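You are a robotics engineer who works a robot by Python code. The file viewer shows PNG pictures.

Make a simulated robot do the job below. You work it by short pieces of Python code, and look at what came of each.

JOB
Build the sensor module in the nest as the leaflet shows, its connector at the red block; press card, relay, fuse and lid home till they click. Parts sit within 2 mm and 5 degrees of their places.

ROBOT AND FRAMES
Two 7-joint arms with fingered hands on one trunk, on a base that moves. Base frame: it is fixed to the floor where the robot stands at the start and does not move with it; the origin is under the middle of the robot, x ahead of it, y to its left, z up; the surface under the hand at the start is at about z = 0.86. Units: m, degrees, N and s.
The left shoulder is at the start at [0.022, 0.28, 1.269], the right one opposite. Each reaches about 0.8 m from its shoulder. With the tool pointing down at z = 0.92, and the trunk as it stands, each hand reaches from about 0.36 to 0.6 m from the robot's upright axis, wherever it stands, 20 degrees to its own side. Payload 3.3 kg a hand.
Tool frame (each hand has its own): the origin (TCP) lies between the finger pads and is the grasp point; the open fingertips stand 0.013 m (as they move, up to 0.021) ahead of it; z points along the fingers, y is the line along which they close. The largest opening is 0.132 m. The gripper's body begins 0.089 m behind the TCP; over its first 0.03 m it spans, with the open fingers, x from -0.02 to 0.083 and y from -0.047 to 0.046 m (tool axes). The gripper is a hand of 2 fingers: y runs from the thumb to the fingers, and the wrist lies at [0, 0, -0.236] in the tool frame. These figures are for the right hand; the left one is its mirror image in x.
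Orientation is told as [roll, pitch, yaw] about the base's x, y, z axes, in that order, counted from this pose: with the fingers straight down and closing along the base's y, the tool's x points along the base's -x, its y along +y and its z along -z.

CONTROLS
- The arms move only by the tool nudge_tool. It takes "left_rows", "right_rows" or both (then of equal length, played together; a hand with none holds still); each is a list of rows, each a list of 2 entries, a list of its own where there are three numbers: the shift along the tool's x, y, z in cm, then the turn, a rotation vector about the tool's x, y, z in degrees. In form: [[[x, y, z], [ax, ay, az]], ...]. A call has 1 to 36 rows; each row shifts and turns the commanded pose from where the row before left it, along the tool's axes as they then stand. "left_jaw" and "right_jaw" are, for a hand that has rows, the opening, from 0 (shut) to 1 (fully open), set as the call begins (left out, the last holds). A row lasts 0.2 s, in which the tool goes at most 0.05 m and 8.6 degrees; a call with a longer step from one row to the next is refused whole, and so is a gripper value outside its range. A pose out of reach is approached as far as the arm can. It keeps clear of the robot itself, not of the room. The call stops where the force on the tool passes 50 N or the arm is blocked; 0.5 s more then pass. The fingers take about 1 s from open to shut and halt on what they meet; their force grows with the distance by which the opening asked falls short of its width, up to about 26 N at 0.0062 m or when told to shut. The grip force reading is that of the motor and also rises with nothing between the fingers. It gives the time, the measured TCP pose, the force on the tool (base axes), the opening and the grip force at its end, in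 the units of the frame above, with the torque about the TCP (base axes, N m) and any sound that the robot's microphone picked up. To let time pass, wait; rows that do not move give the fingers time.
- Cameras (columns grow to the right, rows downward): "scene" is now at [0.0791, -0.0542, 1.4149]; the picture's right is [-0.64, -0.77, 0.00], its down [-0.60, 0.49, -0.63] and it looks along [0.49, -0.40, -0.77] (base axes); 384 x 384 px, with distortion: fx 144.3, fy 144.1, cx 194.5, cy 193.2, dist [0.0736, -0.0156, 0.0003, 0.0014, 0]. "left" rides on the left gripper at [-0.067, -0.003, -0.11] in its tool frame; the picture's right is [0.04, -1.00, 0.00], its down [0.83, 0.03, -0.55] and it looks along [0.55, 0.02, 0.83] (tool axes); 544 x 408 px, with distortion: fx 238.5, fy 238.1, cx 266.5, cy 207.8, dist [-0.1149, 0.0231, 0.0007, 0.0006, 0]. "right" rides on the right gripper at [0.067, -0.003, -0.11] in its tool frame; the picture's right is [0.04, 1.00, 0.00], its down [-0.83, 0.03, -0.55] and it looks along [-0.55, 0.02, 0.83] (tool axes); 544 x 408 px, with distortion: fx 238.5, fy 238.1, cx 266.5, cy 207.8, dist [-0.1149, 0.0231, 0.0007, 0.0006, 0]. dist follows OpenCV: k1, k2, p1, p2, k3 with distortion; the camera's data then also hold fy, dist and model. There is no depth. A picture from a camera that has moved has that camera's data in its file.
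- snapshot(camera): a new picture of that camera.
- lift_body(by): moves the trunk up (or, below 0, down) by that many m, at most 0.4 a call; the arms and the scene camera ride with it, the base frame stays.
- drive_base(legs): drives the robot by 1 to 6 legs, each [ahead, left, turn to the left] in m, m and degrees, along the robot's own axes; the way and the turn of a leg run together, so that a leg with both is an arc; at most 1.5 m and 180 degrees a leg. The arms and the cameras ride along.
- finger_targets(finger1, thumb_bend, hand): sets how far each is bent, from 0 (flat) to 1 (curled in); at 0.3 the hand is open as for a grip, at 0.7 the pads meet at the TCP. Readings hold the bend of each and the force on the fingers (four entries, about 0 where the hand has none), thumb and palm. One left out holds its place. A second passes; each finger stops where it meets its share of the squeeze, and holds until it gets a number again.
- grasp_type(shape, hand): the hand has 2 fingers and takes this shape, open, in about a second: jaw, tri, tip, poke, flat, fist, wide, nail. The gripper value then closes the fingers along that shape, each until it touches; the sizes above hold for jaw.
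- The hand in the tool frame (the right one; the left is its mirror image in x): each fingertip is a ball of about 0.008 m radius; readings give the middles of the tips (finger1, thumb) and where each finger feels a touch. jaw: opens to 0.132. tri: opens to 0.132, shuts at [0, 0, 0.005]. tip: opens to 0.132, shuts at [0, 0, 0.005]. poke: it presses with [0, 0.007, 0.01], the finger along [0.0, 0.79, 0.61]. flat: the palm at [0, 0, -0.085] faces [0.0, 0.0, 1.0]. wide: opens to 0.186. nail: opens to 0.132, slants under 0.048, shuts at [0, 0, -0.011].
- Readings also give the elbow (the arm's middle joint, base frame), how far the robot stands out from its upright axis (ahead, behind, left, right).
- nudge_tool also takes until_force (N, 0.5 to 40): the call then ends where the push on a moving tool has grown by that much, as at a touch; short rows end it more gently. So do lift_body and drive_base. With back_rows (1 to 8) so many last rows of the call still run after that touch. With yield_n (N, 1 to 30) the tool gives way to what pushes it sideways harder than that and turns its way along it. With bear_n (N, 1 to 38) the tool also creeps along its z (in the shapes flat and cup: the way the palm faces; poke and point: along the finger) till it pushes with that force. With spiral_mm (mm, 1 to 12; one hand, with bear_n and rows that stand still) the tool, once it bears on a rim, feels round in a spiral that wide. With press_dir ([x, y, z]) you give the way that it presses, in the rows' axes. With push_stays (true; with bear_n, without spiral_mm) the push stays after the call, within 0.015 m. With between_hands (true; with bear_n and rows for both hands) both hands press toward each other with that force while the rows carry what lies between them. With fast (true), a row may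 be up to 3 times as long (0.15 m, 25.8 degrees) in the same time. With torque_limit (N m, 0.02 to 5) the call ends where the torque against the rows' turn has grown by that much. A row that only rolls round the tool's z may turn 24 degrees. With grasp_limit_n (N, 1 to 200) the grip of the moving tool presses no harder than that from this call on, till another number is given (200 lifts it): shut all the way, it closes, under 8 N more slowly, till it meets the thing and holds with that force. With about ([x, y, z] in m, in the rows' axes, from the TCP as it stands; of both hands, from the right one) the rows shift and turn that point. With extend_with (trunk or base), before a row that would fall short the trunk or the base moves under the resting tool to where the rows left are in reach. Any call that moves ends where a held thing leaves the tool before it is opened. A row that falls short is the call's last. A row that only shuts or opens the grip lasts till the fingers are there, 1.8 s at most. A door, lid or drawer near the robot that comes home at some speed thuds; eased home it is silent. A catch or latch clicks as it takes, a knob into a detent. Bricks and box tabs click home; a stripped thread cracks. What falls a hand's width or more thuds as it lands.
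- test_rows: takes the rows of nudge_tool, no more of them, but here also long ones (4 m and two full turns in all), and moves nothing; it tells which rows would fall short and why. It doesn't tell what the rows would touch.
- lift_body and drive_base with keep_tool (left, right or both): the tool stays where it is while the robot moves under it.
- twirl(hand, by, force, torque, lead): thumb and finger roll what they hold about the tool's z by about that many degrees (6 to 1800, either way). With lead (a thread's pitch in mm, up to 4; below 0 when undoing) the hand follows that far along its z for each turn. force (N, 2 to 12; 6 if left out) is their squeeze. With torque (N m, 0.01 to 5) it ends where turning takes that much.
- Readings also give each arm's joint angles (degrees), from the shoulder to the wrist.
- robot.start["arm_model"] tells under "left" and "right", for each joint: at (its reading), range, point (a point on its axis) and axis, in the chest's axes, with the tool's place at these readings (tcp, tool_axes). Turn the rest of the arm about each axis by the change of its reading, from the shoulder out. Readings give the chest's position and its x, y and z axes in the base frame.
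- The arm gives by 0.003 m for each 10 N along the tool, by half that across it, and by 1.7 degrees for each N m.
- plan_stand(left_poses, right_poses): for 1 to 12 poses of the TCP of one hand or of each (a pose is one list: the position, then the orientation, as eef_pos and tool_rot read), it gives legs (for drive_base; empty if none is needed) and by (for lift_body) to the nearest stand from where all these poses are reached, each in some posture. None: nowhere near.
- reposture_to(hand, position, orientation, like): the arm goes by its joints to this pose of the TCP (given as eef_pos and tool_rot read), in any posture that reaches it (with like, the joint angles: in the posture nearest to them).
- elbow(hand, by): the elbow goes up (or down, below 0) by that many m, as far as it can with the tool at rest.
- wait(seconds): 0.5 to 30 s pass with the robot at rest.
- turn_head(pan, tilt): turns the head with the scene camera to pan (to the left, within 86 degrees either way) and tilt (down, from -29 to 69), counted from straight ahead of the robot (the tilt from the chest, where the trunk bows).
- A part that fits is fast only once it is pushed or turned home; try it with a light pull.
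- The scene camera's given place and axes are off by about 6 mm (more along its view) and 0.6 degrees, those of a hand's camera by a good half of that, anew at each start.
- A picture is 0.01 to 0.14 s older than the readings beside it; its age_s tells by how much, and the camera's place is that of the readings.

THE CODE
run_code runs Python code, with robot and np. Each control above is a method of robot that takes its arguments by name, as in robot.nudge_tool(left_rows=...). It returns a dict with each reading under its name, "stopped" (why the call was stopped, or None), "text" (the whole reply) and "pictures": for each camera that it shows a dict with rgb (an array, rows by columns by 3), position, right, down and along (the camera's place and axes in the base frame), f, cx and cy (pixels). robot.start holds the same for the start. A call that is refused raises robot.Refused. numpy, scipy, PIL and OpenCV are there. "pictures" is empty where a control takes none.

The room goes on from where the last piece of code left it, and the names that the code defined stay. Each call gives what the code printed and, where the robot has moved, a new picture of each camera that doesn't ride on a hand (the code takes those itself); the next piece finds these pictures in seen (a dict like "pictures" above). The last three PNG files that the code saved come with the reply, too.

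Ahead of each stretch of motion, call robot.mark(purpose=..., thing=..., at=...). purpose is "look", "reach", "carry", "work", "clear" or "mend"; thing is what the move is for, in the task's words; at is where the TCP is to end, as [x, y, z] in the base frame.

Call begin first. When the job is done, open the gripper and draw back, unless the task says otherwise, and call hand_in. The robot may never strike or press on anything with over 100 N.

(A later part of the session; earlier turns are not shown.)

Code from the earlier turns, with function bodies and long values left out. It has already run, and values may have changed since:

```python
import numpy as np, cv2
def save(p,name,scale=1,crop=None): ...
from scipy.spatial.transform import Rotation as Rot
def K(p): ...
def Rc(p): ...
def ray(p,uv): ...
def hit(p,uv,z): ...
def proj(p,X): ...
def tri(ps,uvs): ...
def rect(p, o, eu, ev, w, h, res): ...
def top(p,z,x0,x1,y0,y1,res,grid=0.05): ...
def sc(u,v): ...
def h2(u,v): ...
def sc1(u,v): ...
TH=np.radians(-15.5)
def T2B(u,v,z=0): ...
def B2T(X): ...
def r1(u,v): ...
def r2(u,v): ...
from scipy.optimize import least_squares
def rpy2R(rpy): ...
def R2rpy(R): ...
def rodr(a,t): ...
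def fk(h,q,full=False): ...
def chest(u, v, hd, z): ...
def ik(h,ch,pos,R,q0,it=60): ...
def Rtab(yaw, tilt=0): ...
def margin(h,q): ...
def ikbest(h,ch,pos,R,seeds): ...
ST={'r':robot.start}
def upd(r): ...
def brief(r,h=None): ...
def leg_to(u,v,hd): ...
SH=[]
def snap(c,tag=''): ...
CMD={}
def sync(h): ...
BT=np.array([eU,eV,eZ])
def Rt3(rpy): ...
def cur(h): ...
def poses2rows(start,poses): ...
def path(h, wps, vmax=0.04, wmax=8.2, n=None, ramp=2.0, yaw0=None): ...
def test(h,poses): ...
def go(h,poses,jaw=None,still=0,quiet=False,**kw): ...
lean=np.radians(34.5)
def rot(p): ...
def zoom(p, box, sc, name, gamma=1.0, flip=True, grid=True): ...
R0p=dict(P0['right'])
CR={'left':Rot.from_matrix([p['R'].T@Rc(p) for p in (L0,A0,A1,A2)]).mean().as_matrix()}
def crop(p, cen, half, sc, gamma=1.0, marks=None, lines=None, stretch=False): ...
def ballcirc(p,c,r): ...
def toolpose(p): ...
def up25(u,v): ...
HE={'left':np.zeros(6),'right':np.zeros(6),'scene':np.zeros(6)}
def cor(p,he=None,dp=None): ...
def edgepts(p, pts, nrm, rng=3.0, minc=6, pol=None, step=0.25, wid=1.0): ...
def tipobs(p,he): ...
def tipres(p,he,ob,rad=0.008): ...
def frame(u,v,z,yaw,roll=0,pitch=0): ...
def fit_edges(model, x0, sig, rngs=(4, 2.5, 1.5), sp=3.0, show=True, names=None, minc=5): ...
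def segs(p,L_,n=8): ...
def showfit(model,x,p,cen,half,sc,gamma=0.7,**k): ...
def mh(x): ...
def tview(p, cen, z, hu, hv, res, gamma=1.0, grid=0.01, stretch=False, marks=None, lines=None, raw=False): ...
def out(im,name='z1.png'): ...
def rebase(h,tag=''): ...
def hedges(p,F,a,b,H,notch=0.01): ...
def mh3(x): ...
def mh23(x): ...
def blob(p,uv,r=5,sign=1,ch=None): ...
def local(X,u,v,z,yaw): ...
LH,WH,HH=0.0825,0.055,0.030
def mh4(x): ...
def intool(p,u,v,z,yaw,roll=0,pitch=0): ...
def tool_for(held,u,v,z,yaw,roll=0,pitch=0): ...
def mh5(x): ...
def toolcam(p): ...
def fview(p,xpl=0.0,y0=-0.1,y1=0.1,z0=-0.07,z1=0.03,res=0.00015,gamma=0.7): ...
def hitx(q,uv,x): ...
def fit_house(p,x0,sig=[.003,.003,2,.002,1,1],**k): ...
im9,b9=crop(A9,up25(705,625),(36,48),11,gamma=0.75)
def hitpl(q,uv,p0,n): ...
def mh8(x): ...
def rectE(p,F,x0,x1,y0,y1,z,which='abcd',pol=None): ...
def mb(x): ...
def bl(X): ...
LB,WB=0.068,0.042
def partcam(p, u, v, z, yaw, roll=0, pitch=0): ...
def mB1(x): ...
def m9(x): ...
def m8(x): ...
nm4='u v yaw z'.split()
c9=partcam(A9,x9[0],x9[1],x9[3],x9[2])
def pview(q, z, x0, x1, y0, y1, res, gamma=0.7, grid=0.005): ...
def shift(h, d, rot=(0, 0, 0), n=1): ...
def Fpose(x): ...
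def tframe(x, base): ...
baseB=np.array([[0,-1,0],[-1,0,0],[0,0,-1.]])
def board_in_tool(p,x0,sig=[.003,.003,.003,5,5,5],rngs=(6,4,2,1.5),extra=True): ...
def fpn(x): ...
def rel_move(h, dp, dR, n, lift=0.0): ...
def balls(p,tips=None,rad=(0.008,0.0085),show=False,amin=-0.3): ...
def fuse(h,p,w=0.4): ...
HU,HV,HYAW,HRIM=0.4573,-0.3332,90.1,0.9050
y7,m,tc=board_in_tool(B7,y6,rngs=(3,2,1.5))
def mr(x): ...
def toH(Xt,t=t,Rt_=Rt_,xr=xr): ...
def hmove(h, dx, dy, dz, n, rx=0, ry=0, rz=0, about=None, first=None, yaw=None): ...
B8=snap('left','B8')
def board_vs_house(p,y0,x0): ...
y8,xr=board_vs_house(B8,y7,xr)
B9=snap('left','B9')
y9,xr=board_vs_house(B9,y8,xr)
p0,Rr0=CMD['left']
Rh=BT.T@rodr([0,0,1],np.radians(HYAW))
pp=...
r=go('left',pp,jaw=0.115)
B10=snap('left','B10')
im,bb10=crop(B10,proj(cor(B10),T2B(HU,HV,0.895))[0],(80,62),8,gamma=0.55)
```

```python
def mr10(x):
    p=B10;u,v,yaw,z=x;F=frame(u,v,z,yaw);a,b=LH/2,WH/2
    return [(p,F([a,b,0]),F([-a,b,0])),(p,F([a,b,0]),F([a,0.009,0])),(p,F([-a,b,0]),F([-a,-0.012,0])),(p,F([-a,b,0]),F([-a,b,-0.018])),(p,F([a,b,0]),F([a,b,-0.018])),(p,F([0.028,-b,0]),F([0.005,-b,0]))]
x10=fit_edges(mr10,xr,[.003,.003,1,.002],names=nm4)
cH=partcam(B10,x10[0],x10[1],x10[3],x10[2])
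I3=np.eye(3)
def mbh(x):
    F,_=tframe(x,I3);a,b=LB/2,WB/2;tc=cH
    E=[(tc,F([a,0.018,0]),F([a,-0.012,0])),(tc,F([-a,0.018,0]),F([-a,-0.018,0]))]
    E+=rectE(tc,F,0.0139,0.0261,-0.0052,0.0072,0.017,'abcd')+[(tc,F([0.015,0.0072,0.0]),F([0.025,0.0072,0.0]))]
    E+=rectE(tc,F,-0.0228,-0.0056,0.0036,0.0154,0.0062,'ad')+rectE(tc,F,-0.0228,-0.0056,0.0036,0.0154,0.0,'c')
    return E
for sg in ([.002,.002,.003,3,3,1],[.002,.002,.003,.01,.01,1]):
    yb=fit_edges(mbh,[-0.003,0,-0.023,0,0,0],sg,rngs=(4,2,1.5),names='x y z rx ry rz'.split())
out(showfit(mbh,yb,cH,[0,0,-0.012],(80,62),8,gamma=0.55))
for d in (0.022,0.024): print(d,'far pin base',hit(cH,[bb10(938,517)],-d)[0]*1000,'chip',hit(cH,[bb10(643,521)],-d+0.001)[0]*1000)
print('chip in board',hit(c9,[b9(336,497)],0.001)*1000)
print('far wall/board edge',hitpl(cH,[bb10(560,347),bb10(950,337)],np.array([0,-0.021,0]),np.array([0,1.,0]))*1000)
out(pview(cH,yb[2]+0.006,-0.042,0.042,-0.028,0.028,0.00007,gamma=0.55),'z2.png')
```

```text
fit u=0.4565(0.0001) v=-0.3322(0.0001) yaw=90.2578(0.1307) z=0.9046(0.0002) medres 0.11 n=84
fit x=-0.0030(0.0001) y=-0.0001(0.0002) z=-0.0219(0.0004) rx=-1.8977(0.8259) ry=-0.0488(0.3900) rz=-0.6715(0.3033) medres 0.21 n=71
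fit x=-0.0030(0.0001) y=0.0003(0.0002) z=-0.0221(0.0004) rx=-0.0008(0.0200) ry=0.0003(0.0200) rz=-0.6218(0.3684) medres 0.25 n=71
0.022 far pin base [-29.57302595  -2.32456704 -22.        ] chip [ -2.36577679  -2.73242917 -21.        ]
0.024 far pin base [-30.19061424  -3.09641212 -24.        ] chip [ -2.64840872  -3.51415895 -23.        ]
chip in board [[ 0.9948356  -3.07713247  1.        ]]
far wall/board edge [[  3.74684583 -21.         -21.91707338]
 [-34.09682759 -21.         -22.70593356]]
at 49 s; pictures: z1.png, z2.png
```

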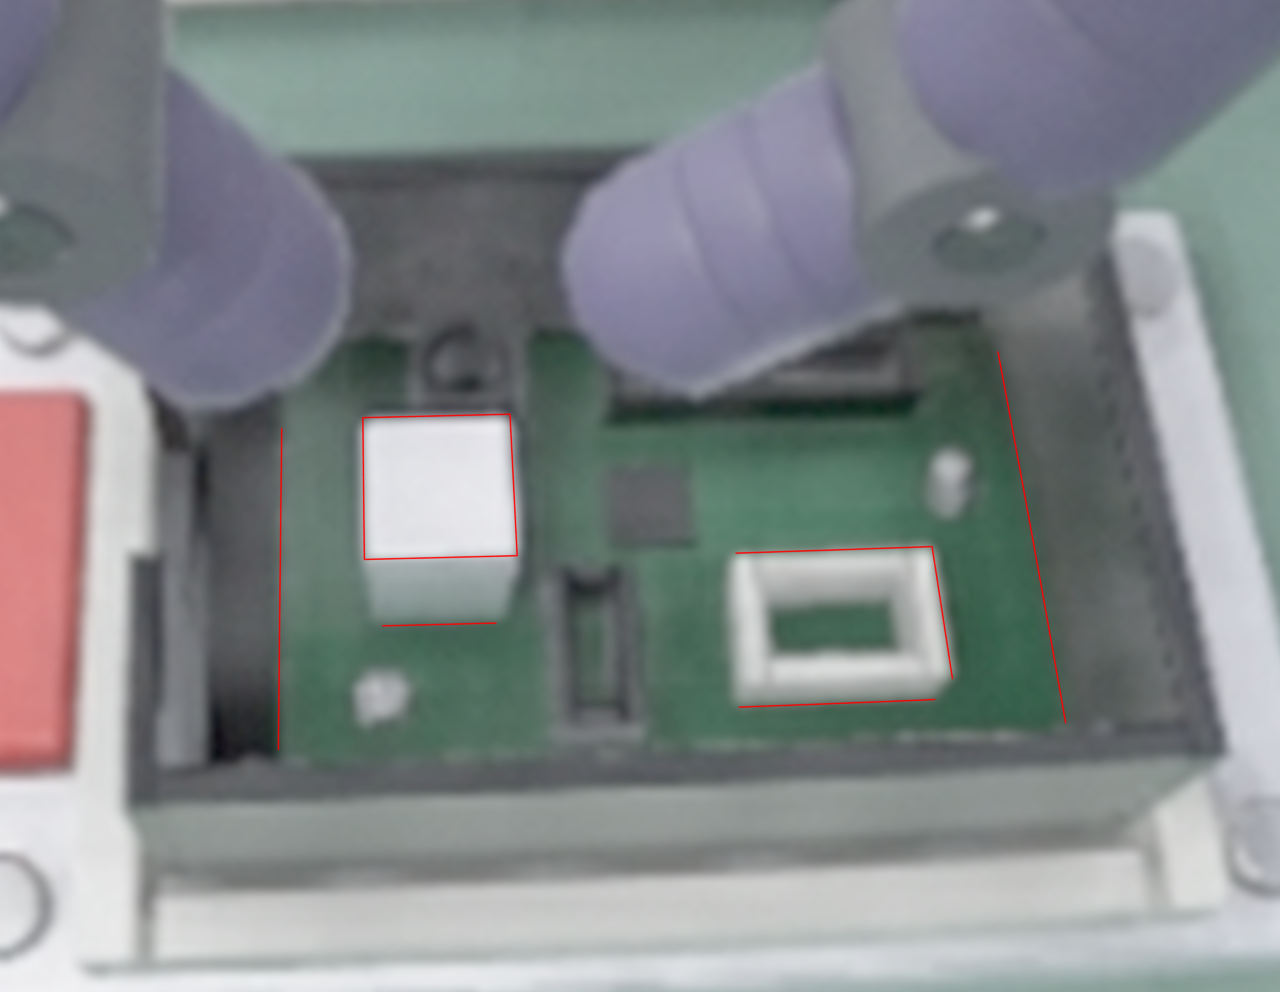

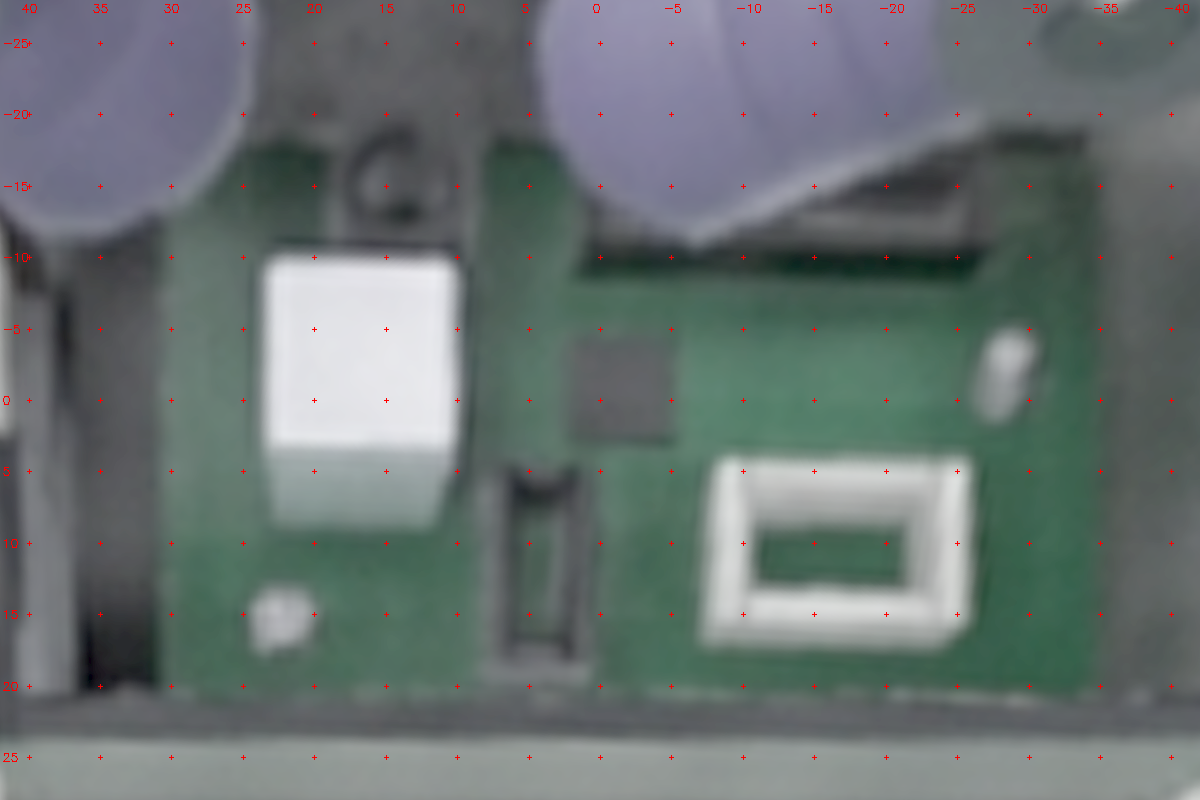

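```python
robot.mark(purpose='reach',thing='card',at=T2B(0.4675,-0.4965,0.891).round(3).tolist())
lg=leg_to(0.03,-0.15,5);print(lg)
r=upd(robot.drive_base(legs=[lg]));brief(r)
x,y,a=r['robot x, y, heading'];print(B2T([x,y,0]),a-np.degrees(TH))
r=upd(robot.turn_head(pan=-22,tilt=48))
sync('left');sync('right')
C0=snap('right','C0');CL=snap('left','CL');fuse('right',C0,0);fuse('left',CL,0)
print(C0['cam_in_tool'])
save(rot(C0),'r.png',2.5);save(rot(CL),'l.png',2.5)
```

```text
[-0.0073674348890218405, 0.044295574342398884, 32.9]
t=51.6 stop=None
 left T[ 0.4557 -0.0114  0.9331] rpy[  -0.2   -3.4 -145.9] F[-0.3  0.3  0.4] M[-0.03 -0.01  0.02] w=0.0149 g=0.1 q=[  97.   -1. -114.   64.  -70.   20.   95.]
 right T[ 0.3559 -0.5077  1.1067] rpy[0.2 0.1 5.6] F[-0.2  0.1 -0.1] M[-0.03  0.01 -0.04] w=0.1321 g=0.2 q=[-16. 132.  24. 127. -64.  32.  60.]
[ 0.02937248 -0.14969488  0.        ] 5.4
  act [0.3551, -0.5078, 1.1068, 0.1767, 0.194, 5.5328] diff [-0.5, -0.2, -0.1, 0.1, 0.1, 0.0]
  act [0.456, -0.0116, 0.9327, -0.1318, -3.4578, -145.8699] diff [0.2, -0.3, -0.3, 0.1, -0.1, 0.0]
[ 0.06790519 -0.00392891 -0.10998868]
at 53 s; pictures: scene, r.png, l.png
```

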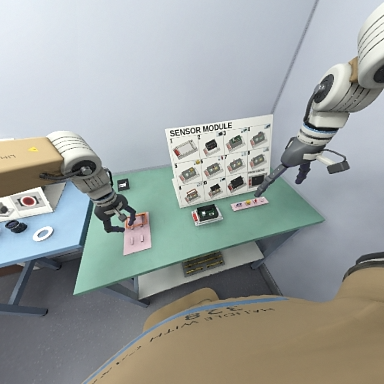

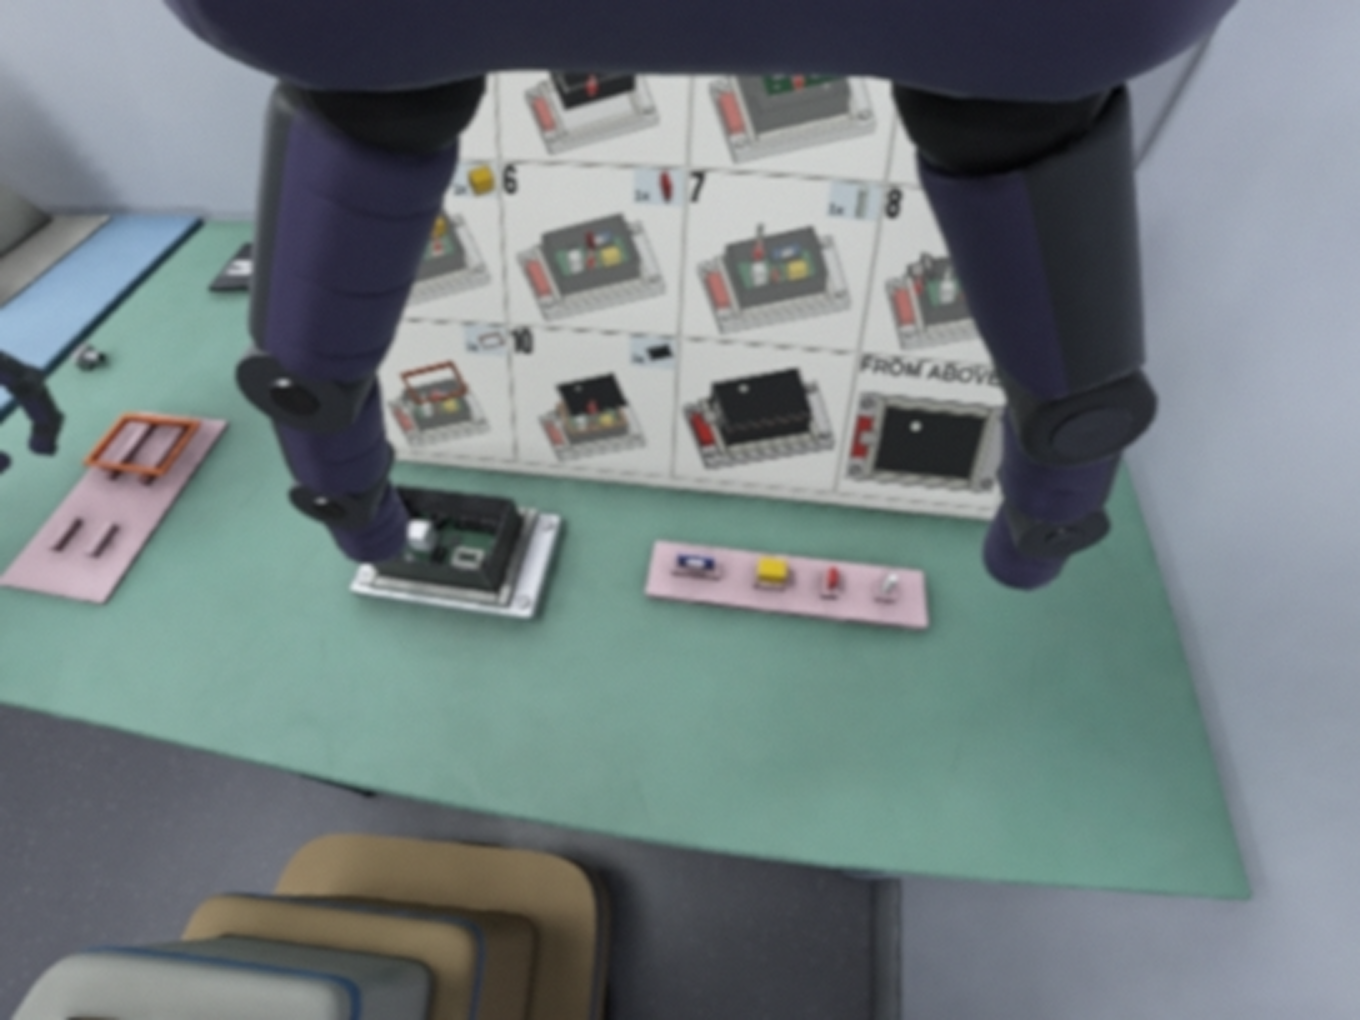

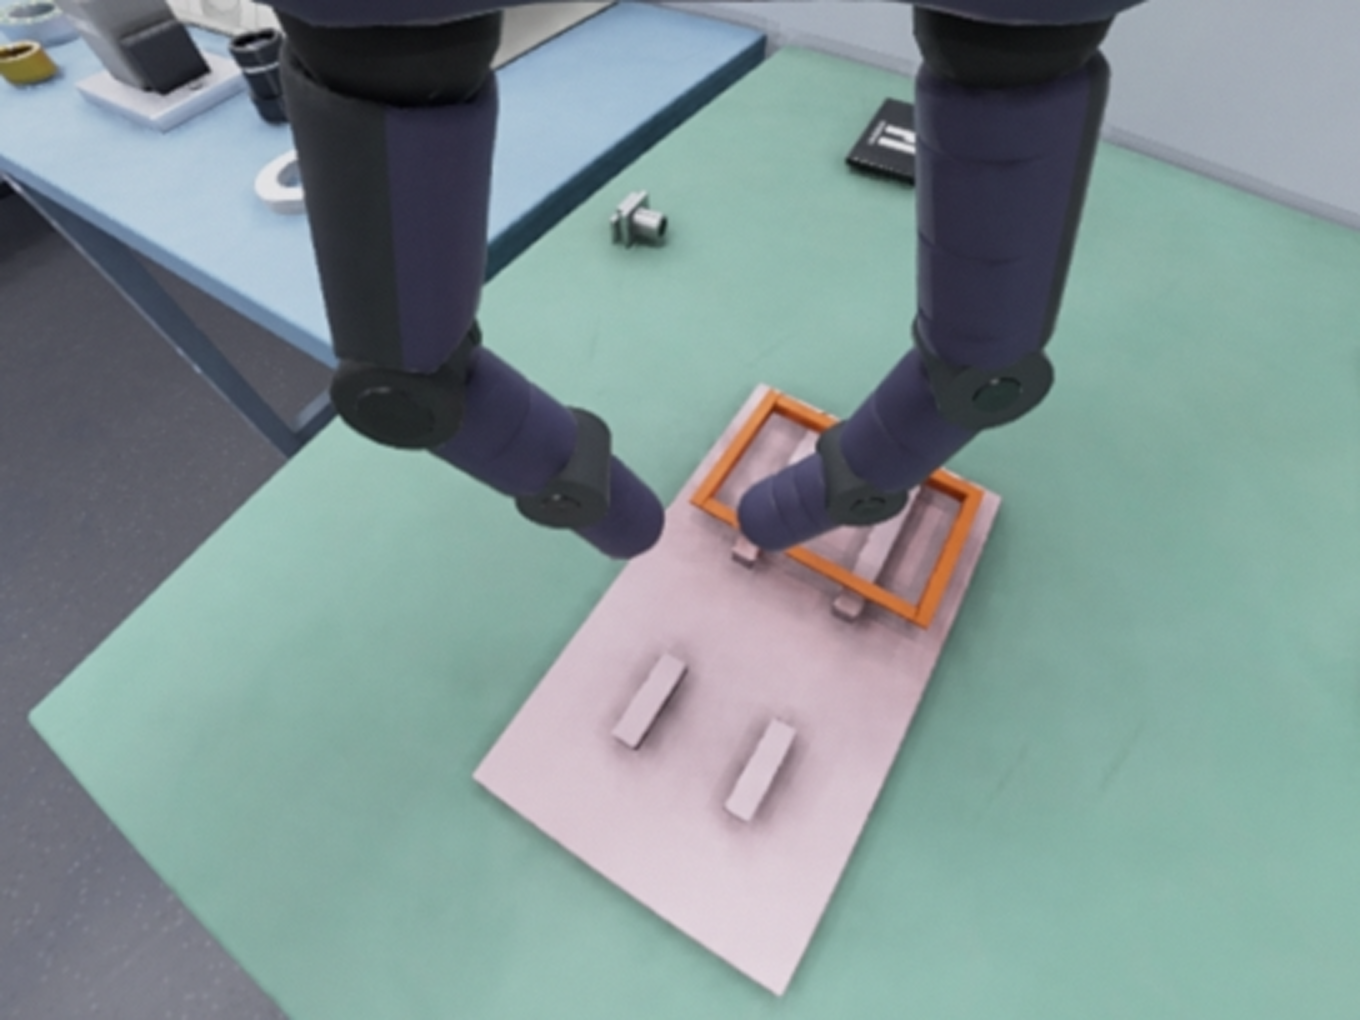

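```python
for wp in ([[0.4675,-0.4965,0.93,0],[0.4675,-0.4965,0.89,0]],
           [[0.4675,-0.4965,0.93,0],[0.4675,-0.4965,0.89,0],[0.4675,-0.48,0.94,0],[0.472,-0.343,0.94,-9,0,0],[0.472,-0.343,0.905,-9,0,0]],
           [[0.4675,-0.4965,0.93,0],[0.4675,-0.62,0.89,0],[0.4675,-0.48,0.94,0],[0.472,-0.318,0.94,0,0,0],[0.472,-0.318,0.905,0,0,0]]):
    test('right',path('right',wp,yaw0=5))
r=ST['r'];chN=(np.array(r['chest position']),np.array(r['chest axes']).T)
print(fk('right',r['right_joint angles'])[0]@chN[1].T+chN[0],r['right_eef_pos'])
for nm_,t,rp in [('hover',(0.4675,-0.4965,0.95),(0,0,0)),('card',(0.4675,-0.4965,0.89),(0,0,0)),('nest lean',(0.472,-0.343,0.905),(-10,0,0)),('pipe sock',(0.472,-0.318,0.905),(0,0,0))]:
    for sd in ([[98,46,-124,89,-62,6,47]],[[-15,133,24,127,-64,33,60]]):
        b=ikbest('right',chN,T2B(*t),Rt3(rp),sd);print(nm_,round(b[0]),b[1].round(),B2T(b[2]).round(2))
```

```text
9 right hand would fall short: row 9 (row 9: joint 1, 2 at its end (1 is at the shoulder); short by 0.004 m and 0.0 degrees; another posture of the arm reaches the last pose; with extend_with the robot looks for a place from which the rows are in reach)
right fingertips at the last pose, as now bent (base frame): [[0.338, -0.531, 0.886], [0.299, -0.673, 0.886]]
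15 right hand would fall short: row 11, 12, 13, 14, 15 (row 11: joint 1, 2 at its end (1 is at the shoulder); short by 0.024 m and 2.0 degrees; another posture of the arm reaches the last pose; with extend_with the robot looks for a place from which the rows are in reach)
right fingertips at the last pose, as now bent (base frame): [[0.383, -0.386, 0.889], [0.344, -0.526, 0.912]]
20 right hand would fall short: row 16, 17, 18, 19, 20 (row 16: joint 1, 2 at its end (1 is at the shoulder); short by 0.034 m and 0.0 degrees; another posture of the arm reaches the last pose; with extend_with the robot looks for a place from which the rows are in reach)
right fingertips at the last pose, as now bent (base frame): [[0.39, -0.36, 0.901], [0.351, -0.502, 0.901]]
[ 0.20433759 -0.57945047  1.10862596] [0.207, -0.5841, 1.1069]
hover 17 [ 109.   47. -126.   93.  -67.   12.   50.] [ 0.31 -0.6   1.33]
hover 6 [-60. 141.  31.  96. -48.  19.  58.] [ 0.31 -0.57  1.37]
card 22 [  98.   46. -124.   88.  -62.    6.   47.] [ 0.32 -0.59  1.29]
card -13 [-64. 145.  20.  96. -32.  15.  62.] [ 0.32 -0.56  1.35]
nest lean 17 [ 100.   12. -126.   82.  -67.   11.   74.] [ 0.37 -0.44  1.3 ]
nest lean -95 [-64. 145.  44. 110. -50.   4.  76.] [ 0.33 -0.55  1.36]
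pipe sock 24 [ 100.   18. -123.   86.  -60.   11.   73.] [ 0.37 -0.47  1.3 ]
pipe sock -82 [-64. 145.  42. 109. -41.   6.  77.] [ 0.33 -0.55  1.36]
at 53 s; pictures: scene
```

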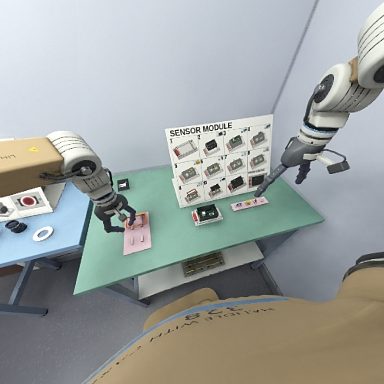

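```python
def leafdist(X):
    T_=B2T(X);n=np.array([-np.cos(lean),0,np.sin(lean)]);d=(T_-np.array([0.533,0,0.862]))@n
    return d
def simjoint(h,q0,q1,ch):
    for s_ in np.linspace(0,1,9):
        q=np.array(q0)*(1-s_)+np.array(q1)*s_;pos,Rt,pts,_=fk(h,q,True);W=lambda X:ch[0]+ch[1]@X
        print(round(s_,2),'tcp',B2T(W(pos)).round(3),'elbow',B2T(W(pts[3])).round(2),'wrist',B2T(W(pts[5])).round(2),'tilt',round(np.degrees(np.arccos(-(ch[1]@Rt)[2,2]))),'leaf',round(leafdist(W(pos)),3))
b=ikbest('right',chN,T2B(0.455,-0.4965,0.975),Rt3((0,0,0)),[[98,46,-124,89,-62,6,47]]);print(b)
simjoint('right',r['right_joint angles'],b[1],chN)
```

```text
(np.float64(16.51456679991223), array([ 115.81317084,   47.85482349, -129.64204158,   98.29676551,  -67.4854332 ,   13.57244837,   52.87595748]), array([ 0.12281461, -0.66194219,  1.34722704]))
code60:8: RuntimeWarning: invalid value encountered in arccos
  print(round(s_,2),'tcp',B2T(W(pos)).round(3),'elbow',B2T(W(pts[3])).round(2),'wrist',B2T(W(pts[5])).round(2),'tilt',round(np.degrees(np.arccos(-(ch[1]@Rt)[2,2]))),'leaf',round(leafdist(W(pos)),3))
Traceback (most recent call last):
  File "code60", line 10, in <module>
    simjoint('right',r['right_joint angles'],b[1],chN)
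    ~~~~~~~~^^^^^^^^^^^^^^^^^^^^^^^^^^^^^^^^^^^^^^^^^^
  File "code60", line 8, in simjoint
    print(round(s_,2),'tcp',B2T(W(pos)).round(3),'elbow',B2T(W(pts[3])).round(2),'wrist',B2T(W(pts[5])).round(2),'tilt',round(np.degrees(np.arccos(-(ch[1]@Rt)[2,2]))),'leaf',round(leafdist(W(pos)),3))
                                                                                                                        ~~~~~^^^^^^^^^^^^^^^^^^^^^^^^^^^^^^^^^^^^^^^^^
ValueError: cannot convert float NaN to integer
at 53 s; pictures: none, as the robot has not moved
```

```python
def simjoint(h,q0,q1,ch):
    for s_ in np.linspace(0,1,9):
        q=np.array(q0)*(1-s_)+np.array(q1)*s_;pos,Rt,pts,_=fk(h,q,True);W=lambda X:ch[0]+ch[1]@X
        print(round(s_,2),'tcp',B2T(W(pos)).round(3),'elbow',B2T(W(pts[3])).round(2),'wrist',B2T(W(pts[5])).round(2),'tilt',round(np.degrees(np.arccos(min(1,-(ch[1]@Rt)[2,2])))),'leaf',round(leafdist(W(pos)),3))
simjoint('right',r['right_joint angles'],b[1],chN)
```

```text
0.0 tcp [ 0.352 -0.504  1.109] elbow [ 0.18 -0.62  1.46] wrist [ 0.35 -0.5   1.34] tilt 0 leaf 0.289
0.12 tcp [ 0.354 -0.553  1.102] elbow [ 0.13 -0.67  1.43] wrist [ 0.33 -0.58  1.34] tilt 9 leaf 0.284
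0.25 tcp [ 0.352 -0.57   1.071] elbow [ 0.1  -0.7   1.38] wrist [ 0.32 -0.63  1.3 ] tilt 18 leaf 0.268
0.38 tcp [ 0.356 -0.551  1.03 ] elbow [ 0.1  -0.71  1.32] wrist [ 0.32 -0.65  1.24] tilt 26 leaf 0.241
0.5 tcp [ 0.366 -0.508  0.993] elbow [ 0.13 -0.71  1.27] wrist [ 0.34 -0.63  1.19] tilt 32 leaf 0.212
0.62 tcp [ 0.377 -0.461  0.967] elbow [ 0.18 -0.7   1.25] wrist [ 0.37 -0.59  1.17] tilt 33 leaf 0.188
0.75 tcp [ 0.391 -0.433  0.951] elbow [ 0.23 -0.67  1.26] wrist [ 0.41 -0.54  1.16] tilt 28 leaf 0.168
0.88 tcp [ 0.414 -0.443  0.948] elbow [ 0.27 -0.64  1.29] wrist [ 0.43 -0.51  1.17] tilt 17 leaf 0.147
1.0 tcp [ 0.455 -0.497  0.975] elbow [ 0.3  -0.61  1.35] wrist [ 0.46 -0.5   1.21] tilt 0 leaf 0.128
at 53 s; pictures: none, as the robot has not moved
```

```python
tp=T2B(0.452,-0.4965,0.985)
r=upd(robot.reposture_to(hand='right',position=tp.tolist(),orientation=R2rpy(Rt3((0,0,0))).tolist(),like=[116,48,-129,98,-67,14,53]));brief(r)
CMD['right']=[tp,Rt3((0,0,0))]
C1=snap('right','C1');fuse('right',C1)
save(rot(C1),'r.png',2.5)
```

```text
t=57.9 stop=None
 left T[ 0.4559 -0.0114  0.933 ] rpy[  -0.2   -3.4 -145.9] F[1.  0.2 0.2] M[-0.01  0.03  0.  ] w=0.0149 g=0.0 q=[  97.   -1. -114.   64.  -70.   20.   95.]
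 right T[ 0.4525 -0.4974  0.9845] rpy[ 0.  -0.1  0.1] F[ 0.6 -0.2  1. ] M[-0.02  0.    0.  ] w=0.1321 g=0.1 q=[ 119.   48. -131.  102.  -68.   14.   55.]
  act [0.4516, -0.4967, 0.9848, 0.02, -0.009, 0.0695] diff [-0.4, -0.2, -0.2, 0.0, -0.0, 0.1]
at 58 s; pictures: scene, r.png
```

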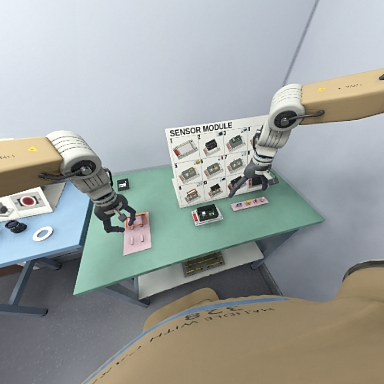

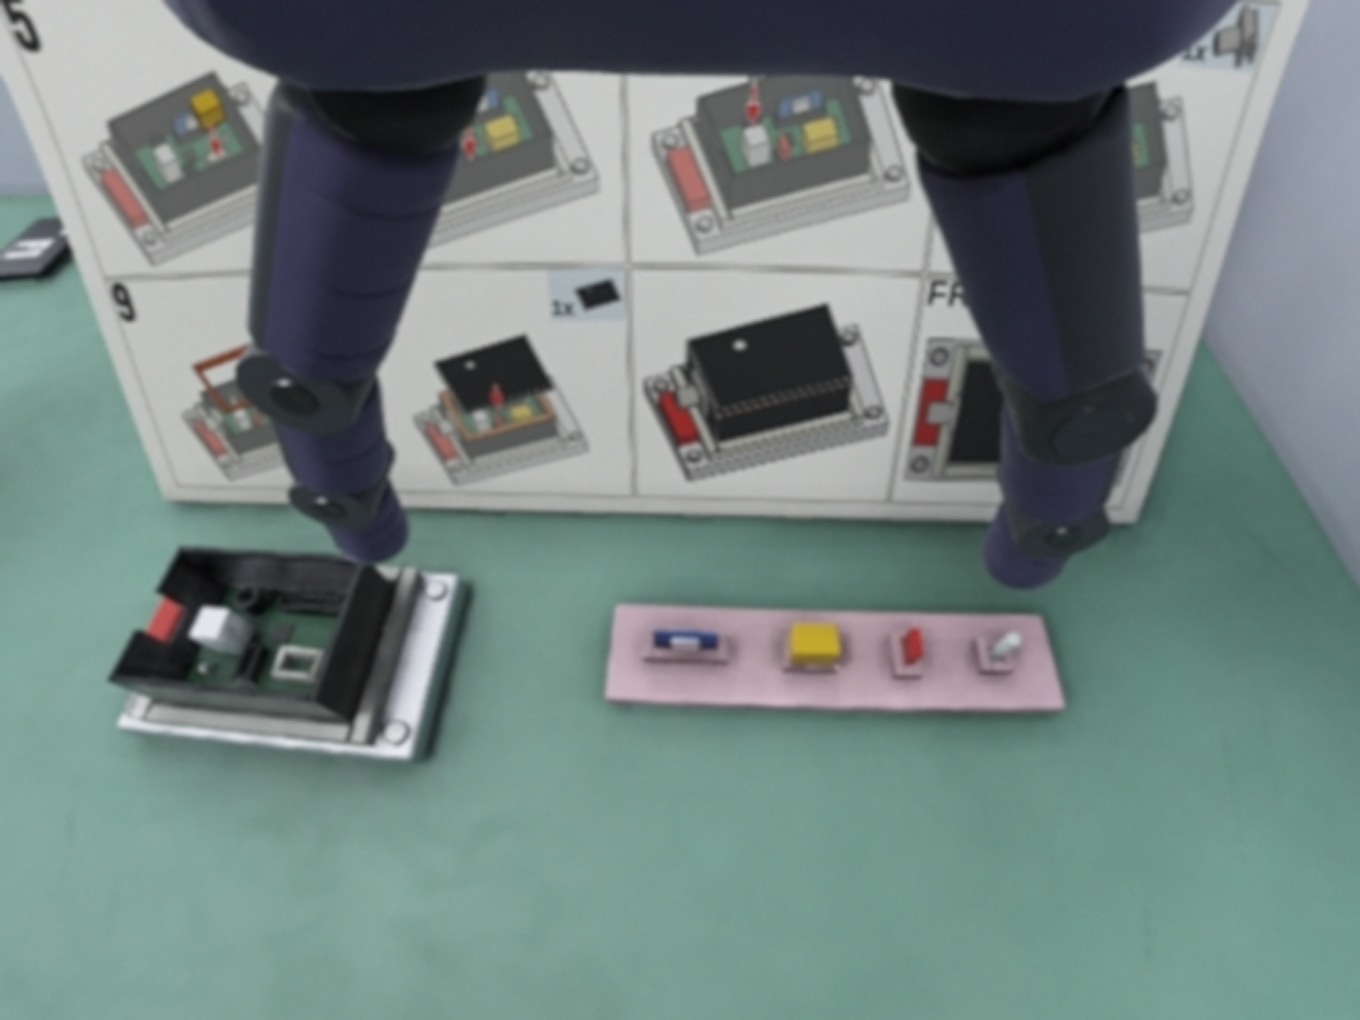

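```python
CR['right']=Rot.from_matrix([p['R'].T@Rc(p) for p in SH+[R0p] if p['cam']=='right']).mean().as_matrix()
print([p['cam_in_tool'].round(4) for p in SH if p['cam']=='right'],np.mean([p['cam_in_tool'] for p in SH if p['cam']=='left'],0))
HU,HV,HYAW,HRIM=0.4569,-0.3330,90.25,0.9043
Fh=frame(HU,HV,HRIM,HYAW)
viewsR={'R0':R0p,'C0':C0,'C1':C1}
obsR={'hFL':(Fh([LH/2,-WH/2,0]),.0007,{'C1':up25(181,549)}),'hNL':(Fh([LH/2,WH/2,0]),.0007,{'C1':up25(110,681)}),'hNR':(Fh([-LH/2,WH/2,0]),.0007,{'C1':up25(316,702)}),
'sFR':(T2B(0.4865,-0.3893,0.8745),.001,{'C1':up25(435,589),'C0':up25(548,523),'R0':h2(379,312)}),'sNR':(T2B(0.4283,-0.3893,0.8745),.001,{'C1':up25(397,732),'C0':up25(524,602),'R0':h2(391,238)}),
'sNL':(T2B(0.4283,-0.2773,0.8745),.001,{'R0':h2(539,282)}),'sFL':(T2B(0.4865,-0.2773,0.8745),.001,{'R0':h2(518,351)}),
'tFL':(T2B(0.487,-0.464,0.8677),.002,{'C1':up25(615,603),'C0':up25(654,541),'R0':h2(288,283)}),'tNL':(T2B(0.4471,-0.464,0.8677),.002,{'C1':up25(606,699),'C0':up25(646,595),'R0':h2(290,232)}),
'tFR':(T2B(0.487,-0.6455,0.8677),.003,{'C1':up25(1042,614),'C0':up25(926,569),'R0':h2(63,225)}),'tNR':(T2B(0.4475,-0.6455,0.8677),.003,{'C1':up25(1064,708),'C0':up25(929,627),'R0':h2(52,171)}),
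'pFR':(T2B(0.549,-0.0825,0.864),.002,{'C0':up25(229,421),'R0':h2(694,461)}),'pNR':(T2B(0.3807,-0.0833,0.864),.002,{'C0':up25(104,601),'R0':h2(791,303)}),
'bl':(T2B(0.5289,-0.2263,0.865),.002,{'C1':up25(167,500),'R0':h2(557,406)})}
def calibR(viewsR,obsR,tipviews,he0):
    names=list(obsR);vk=list(viewsR);X0=np.array([obsR[n][0] for n in names]);x=np.r_[he0,0.008,0.0087,np.zeros(6*len(vk)),X0.ravel()]
    for it in range(4):
        for p in tipviews: p['rng']=6 if it==0 else 3
        TO=[(p,tipobs(p,x[:6])) for p in tipviews]
        def f(x):
            he=x[:6];D=x[8:8+6*len(vk)].reshape(-1,6);Q={k:cor(viewsR[k],he,D[i]) for i,k in enumerate(vk)};X=x[8+6*len(vk):].reshape(-1,3)
            res=[he[:3]/0.003,he[3:]/np.radians(0.35),[(x[6]-0.008)/0.0002,(x[7]-0.0087)/0.0002],(D/np.r_[[.0007]*3,[np.radians(.1)]*3]).ravel()]
            for n,XX_ in zip(names,X):
                res.append((XX_-obsR[n][0])/obsR[n][1])
                for k,uv in obsR[n][2].items(): res.append((proj(Q[k],XX_)[0]-uv)/0.7)
            for p,ob in TO:
                for j in (0,1): res.append(tipres(p,he,[ob[j]],x[6+j])/1.5)
            return np.concatenate(res)
        sol=least_squares(f,x,loss='soft_l1',x_scale=0.001);x=sol.x
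        print((x[:3]*1000).round(2),np.degrees(x[3:6]).round(2),x[6:8].round(4),np.sqrt(np.mean(sol.fun**2)).round(2))
    print(np.sqrt(np.diag(np.linalg.inv(sol.jac.T@sol.jac)))[:6]*[1000,1000,1000,57,57,57])
    for n,XX_ in zip(names,x[8+6*len(vk):].reshape(-1,3)): print(n,B2T(XX_).round(4),(B2T(XX_-obsR[n][0])*1000).round(1))
    print((x[8:8+6*len(vk)].reshape(-1,6)*[1000,1000,1000,57,57,57]).round(2))
    return x[:6]
HE['right']=calibR(viewsR,obsR,[R0p,C0,C1],np.array([0,0.003,0,0,0,0]))
o_,im=balls(C1,show=True);out(im)
```

```text
[array([ 0.0679, -0.0039, -0.11  ]), array([ 0.0693, -0.0021, -0.1106])] [-0.0671297  -0.00317511 -0.11012408]
[0.52 0.69 2.79] [-0.64 -0.07  0.38] [0.0081 0.0086] 1.0
[0.25 0.2  3.12] [-0.71 -0.04  0.19] [0.0081 0.0086] 0.53
[0.32 0.05 3.05] [-0.74 -0.04  0.14] [0.008  0.0086] 0.49
[0.35 0.04 3.02] [-0.74 -0.04  0.12] [0.008  0.0086] 0.51
[0.57875472 0.50503936 0.42769157 0.19761596 0.17542144 0.10524558]
hFL [ 0.4838 -0.2918  0.9039] [-0.4 -0.2 -0.4]
hNL [ 0.4293 -0.2922  0.904 ] [ 0.1 -0.3 -0.3]
hNR [ 0.4293 -0.3741  0.9044] [-0.3  0.3  0.1]
sFR [ 0.4861 -0.3888  0.8743] [-0.4  0.5 -0.2]
sNR [ 0.4279 -0.3892  0.874 ] [-0.4  0.1 -0.5]
sNL [ 0.428  -0.278   0.8743] [-0.3 -0.7 -0.2]
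sFL [ 0.4863 -0.2773  0.8744] [-0.2  0.  -0.1]
tFL [ 0.4866 -0.4627  0.8669] [-0.4  1.3 -0.8]
tNL [ 0.4468 -0.4636  0.8664] [-0.3  0.4 -1.3]
tFR [ 0.4878 -0.6441  0.866 ] [ 0.8  1.4 -1.7]
tNR [ 0.4475 -0.6431  0.866 ] [-0.   2.4 -1.7]
pFR [ 0.551  -0.0822  0.8646] [2.  0.3 0.6]
pNR [ 0.3826 -0.0833  0.8646] [1.9 0.  0.6]
bl [ 0.5298 -0.2276  0.8662] [ 0.9 -1.3  1.2]
[[ 0.02 -0.56  0.44 -0.14 -0.01 -0.02]
 [ 0.19  0.6   0.08  0.08 -0.03  0.07]
 [ 0.61 -0.24  1.5  -0.   -0.06 -0.04]]
C1 balls y,z,r [[73.4, 4.8, 8.2], [-74.8, 6.0, 8.4]] read [[73.2, 5.3], [-74.1, 5.4]]
at 58 s; pictures: z1.png
```

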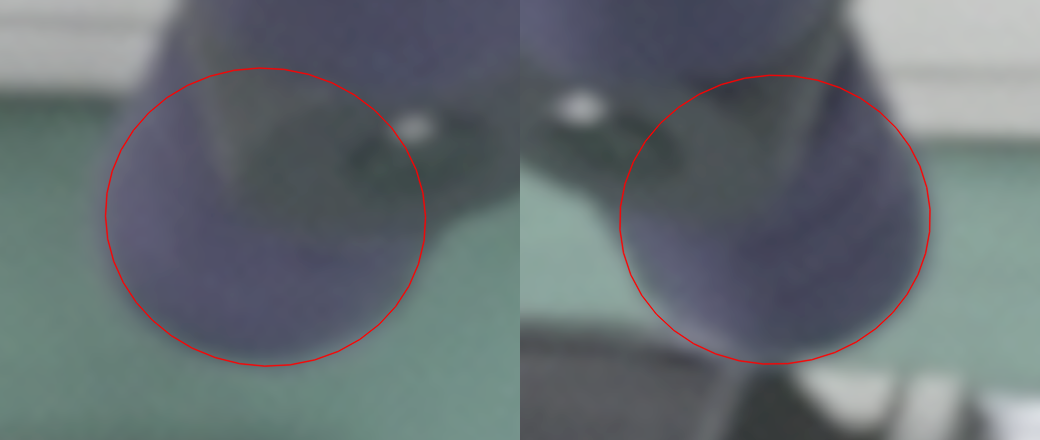

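```python
pp=path('right',[[0.464,-0.496,0.93,0],[0.4672,-0.4957,0.897,0]],vmax=0.025,yaw0=0)
r=go('right',pp,jaw=0.275,still=1);print(r['right_fingertips'])
C2=snap('right','C2');fuse('right',C2)
save(rot(C2),'r.png',2.5)
im,bc2=crop(C2,proj(cor(C2),T2B(0.4672,-0.4957,0.877))[0],(70,45),10,gamma=0.8);out(im)
o_=balls(C2)
```

```text
t=59.8 stop=None
 right T[ 0.4688 -0.4993  0.9012] rpy[-0.9 -0.2 -0.1] F[-0.9 -4.  11.2] M[-0.54  0.03 -0.01] w=0.0467 g=5.9 q=[ 102.   46. -127.   91.  -62.    6.   51.]
  right_touch: [None, [0.0011, -0.041, 0.0142]]
  right joints allow a turn about the tool's z of: [130.0, -230.0]
  cmd [ 0.4672 -0.4957  0.897   0.      0.      0.    ]
[[-0.0001, 0.0268, 0.0051], [0.0003, -0.0369, 0.0054]]
  act [0.4676, -0.4975, 0.8995, -0.5344, -0.1369, -0.0413] diff [0.4, -1.8, 2.5, -0.5, -0.1, -0.0]
C2 balls y,z,r [[24.4, 5.4, 7.8], [-35.2, 5.8, 8.5]] read [[26.8, 5.1], [-36.9, 5.4]]
at 60 s; pictures: scene, r.png, z1.png
```

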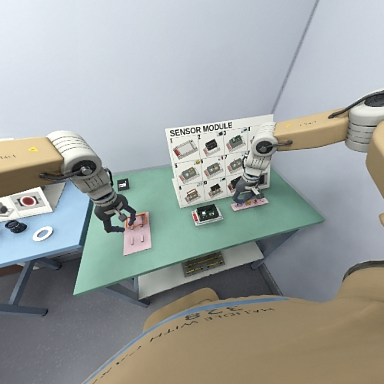

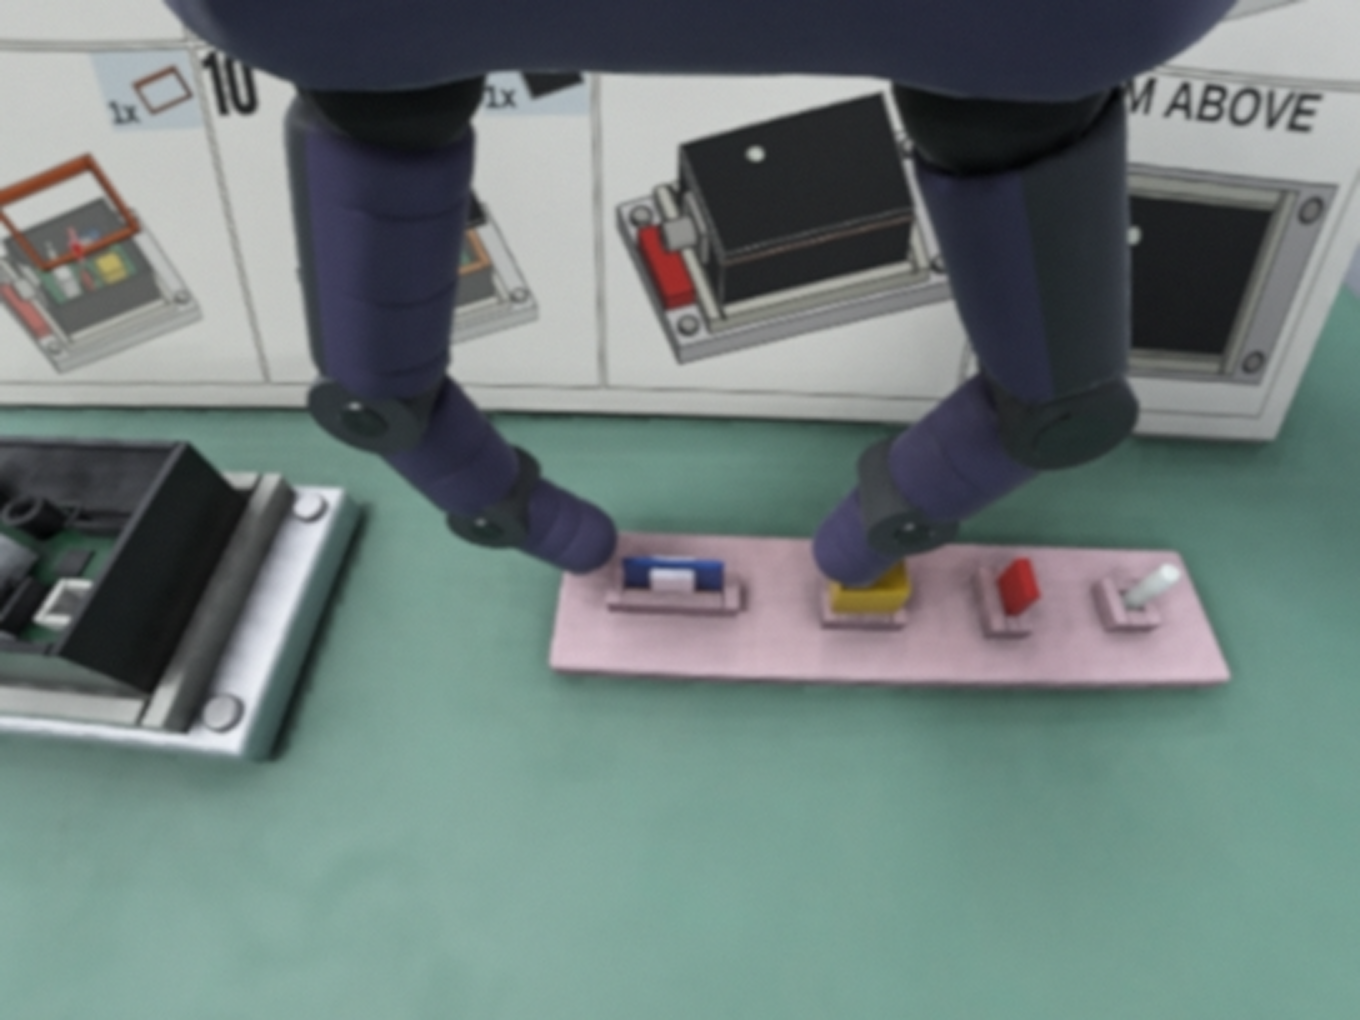

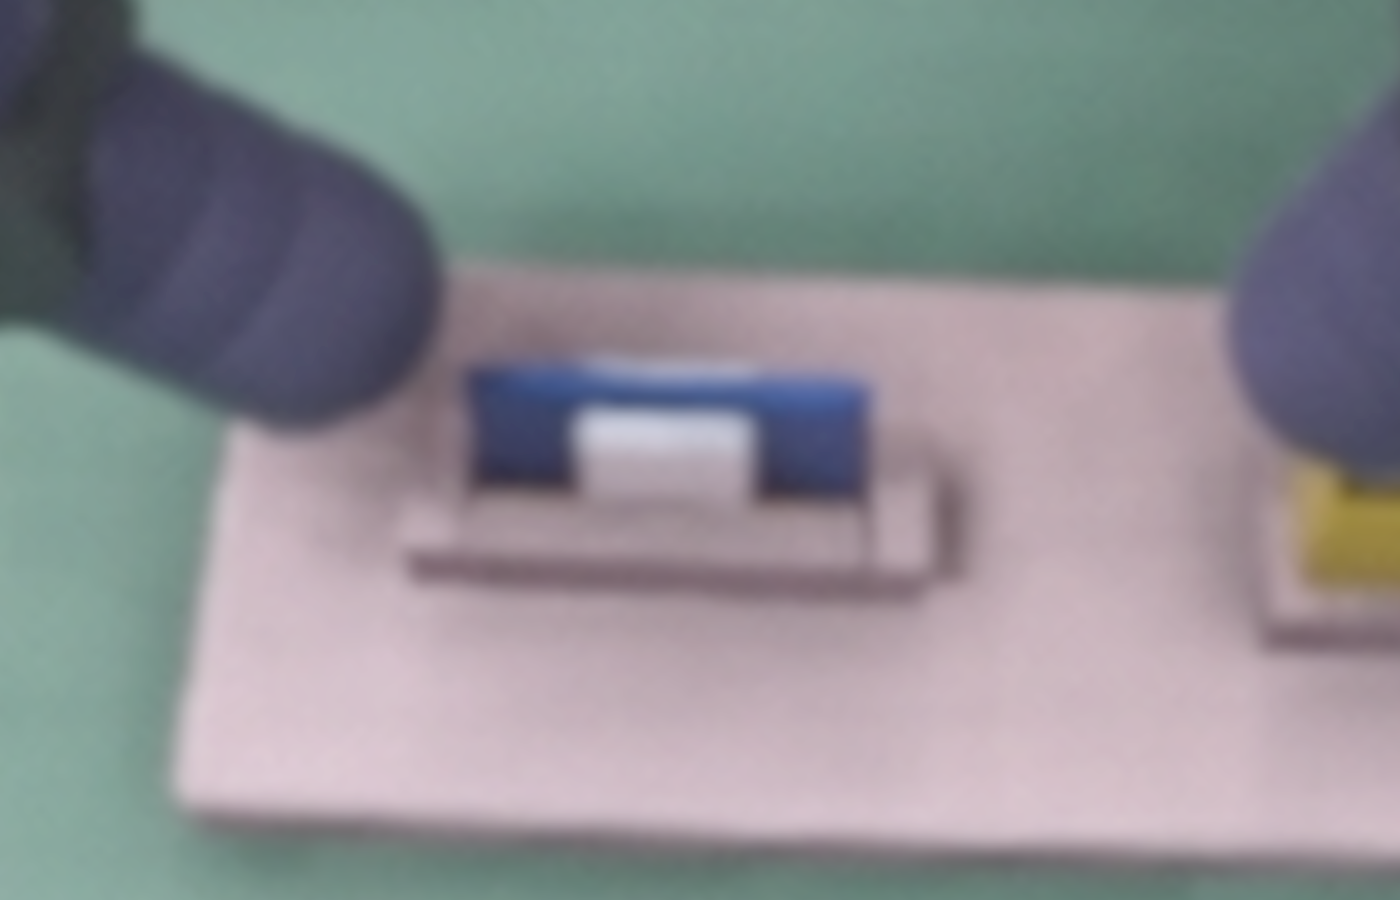

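```python
CMD['right']=[T2B(0.4672,-0.4957,0.897),Rt3((0,0,0))]
robot.mark(purpose='mend',thing='card',at=T2B(0.4672,-0.4957,0.903).round(3).tolist())
r=go('right',shift('right',[0,0,-0.006],n=2),jaw=0.26,still=2);print(r['right_fingertips'])
C3=snap('right','C3');fuse('right',C3)
im,bc3=crop(C3,proj(cor(C3),T2B(0.4672,-0.515,0.877))[0],(80,45),9,gamma=0.8);out(im)
im,bc3b=crop(C3,proj(cor(C3),T2B(0.4672,-0.585,0.877))[0],(80,45),9,gamma=0.8);out(im,'z2.png')
o_=balls(C3)
```

```text
t=61.5 stop=None
 right T[ 0.4681 -0.4965  0.9033] rpy[0.  0.  0.1] F[ 0.4 -0.5  1.2] M[ 0.01 -0.04  0.02] w=0.0338 g=0.2 q=[ 102.   46. -126.   92.  -62.    7.   50.]
  left_mean force: [0.09, -0.11, 0.29]
  right_mean force: [-0.58, -0.32, 0.07]
  right joints allow a turn about the tool's z of: [130.0, -230.0]
  cmd [ 0.4672 -0.4957  0.903   0.      0.      0.    ]
[[-0.0005, 0.0252, 0.0058], [-0.0002, -0.026, 0.0049]]
  act [0.4677, -0.4961, 0.9033, 0.0136, -0.016, 0.0266] diff [0.5, -0.4, 0.3, 0.0, -0.0, 0.0]
C3 balls y,z,r [[25.7, 6.2, 7.8], [-26.0, 5.5, 8.6]] read [[25.2, 5.8], [-26.0, 4.9]]
at 62 s; pictures: scene, z1.png, z2.png
```

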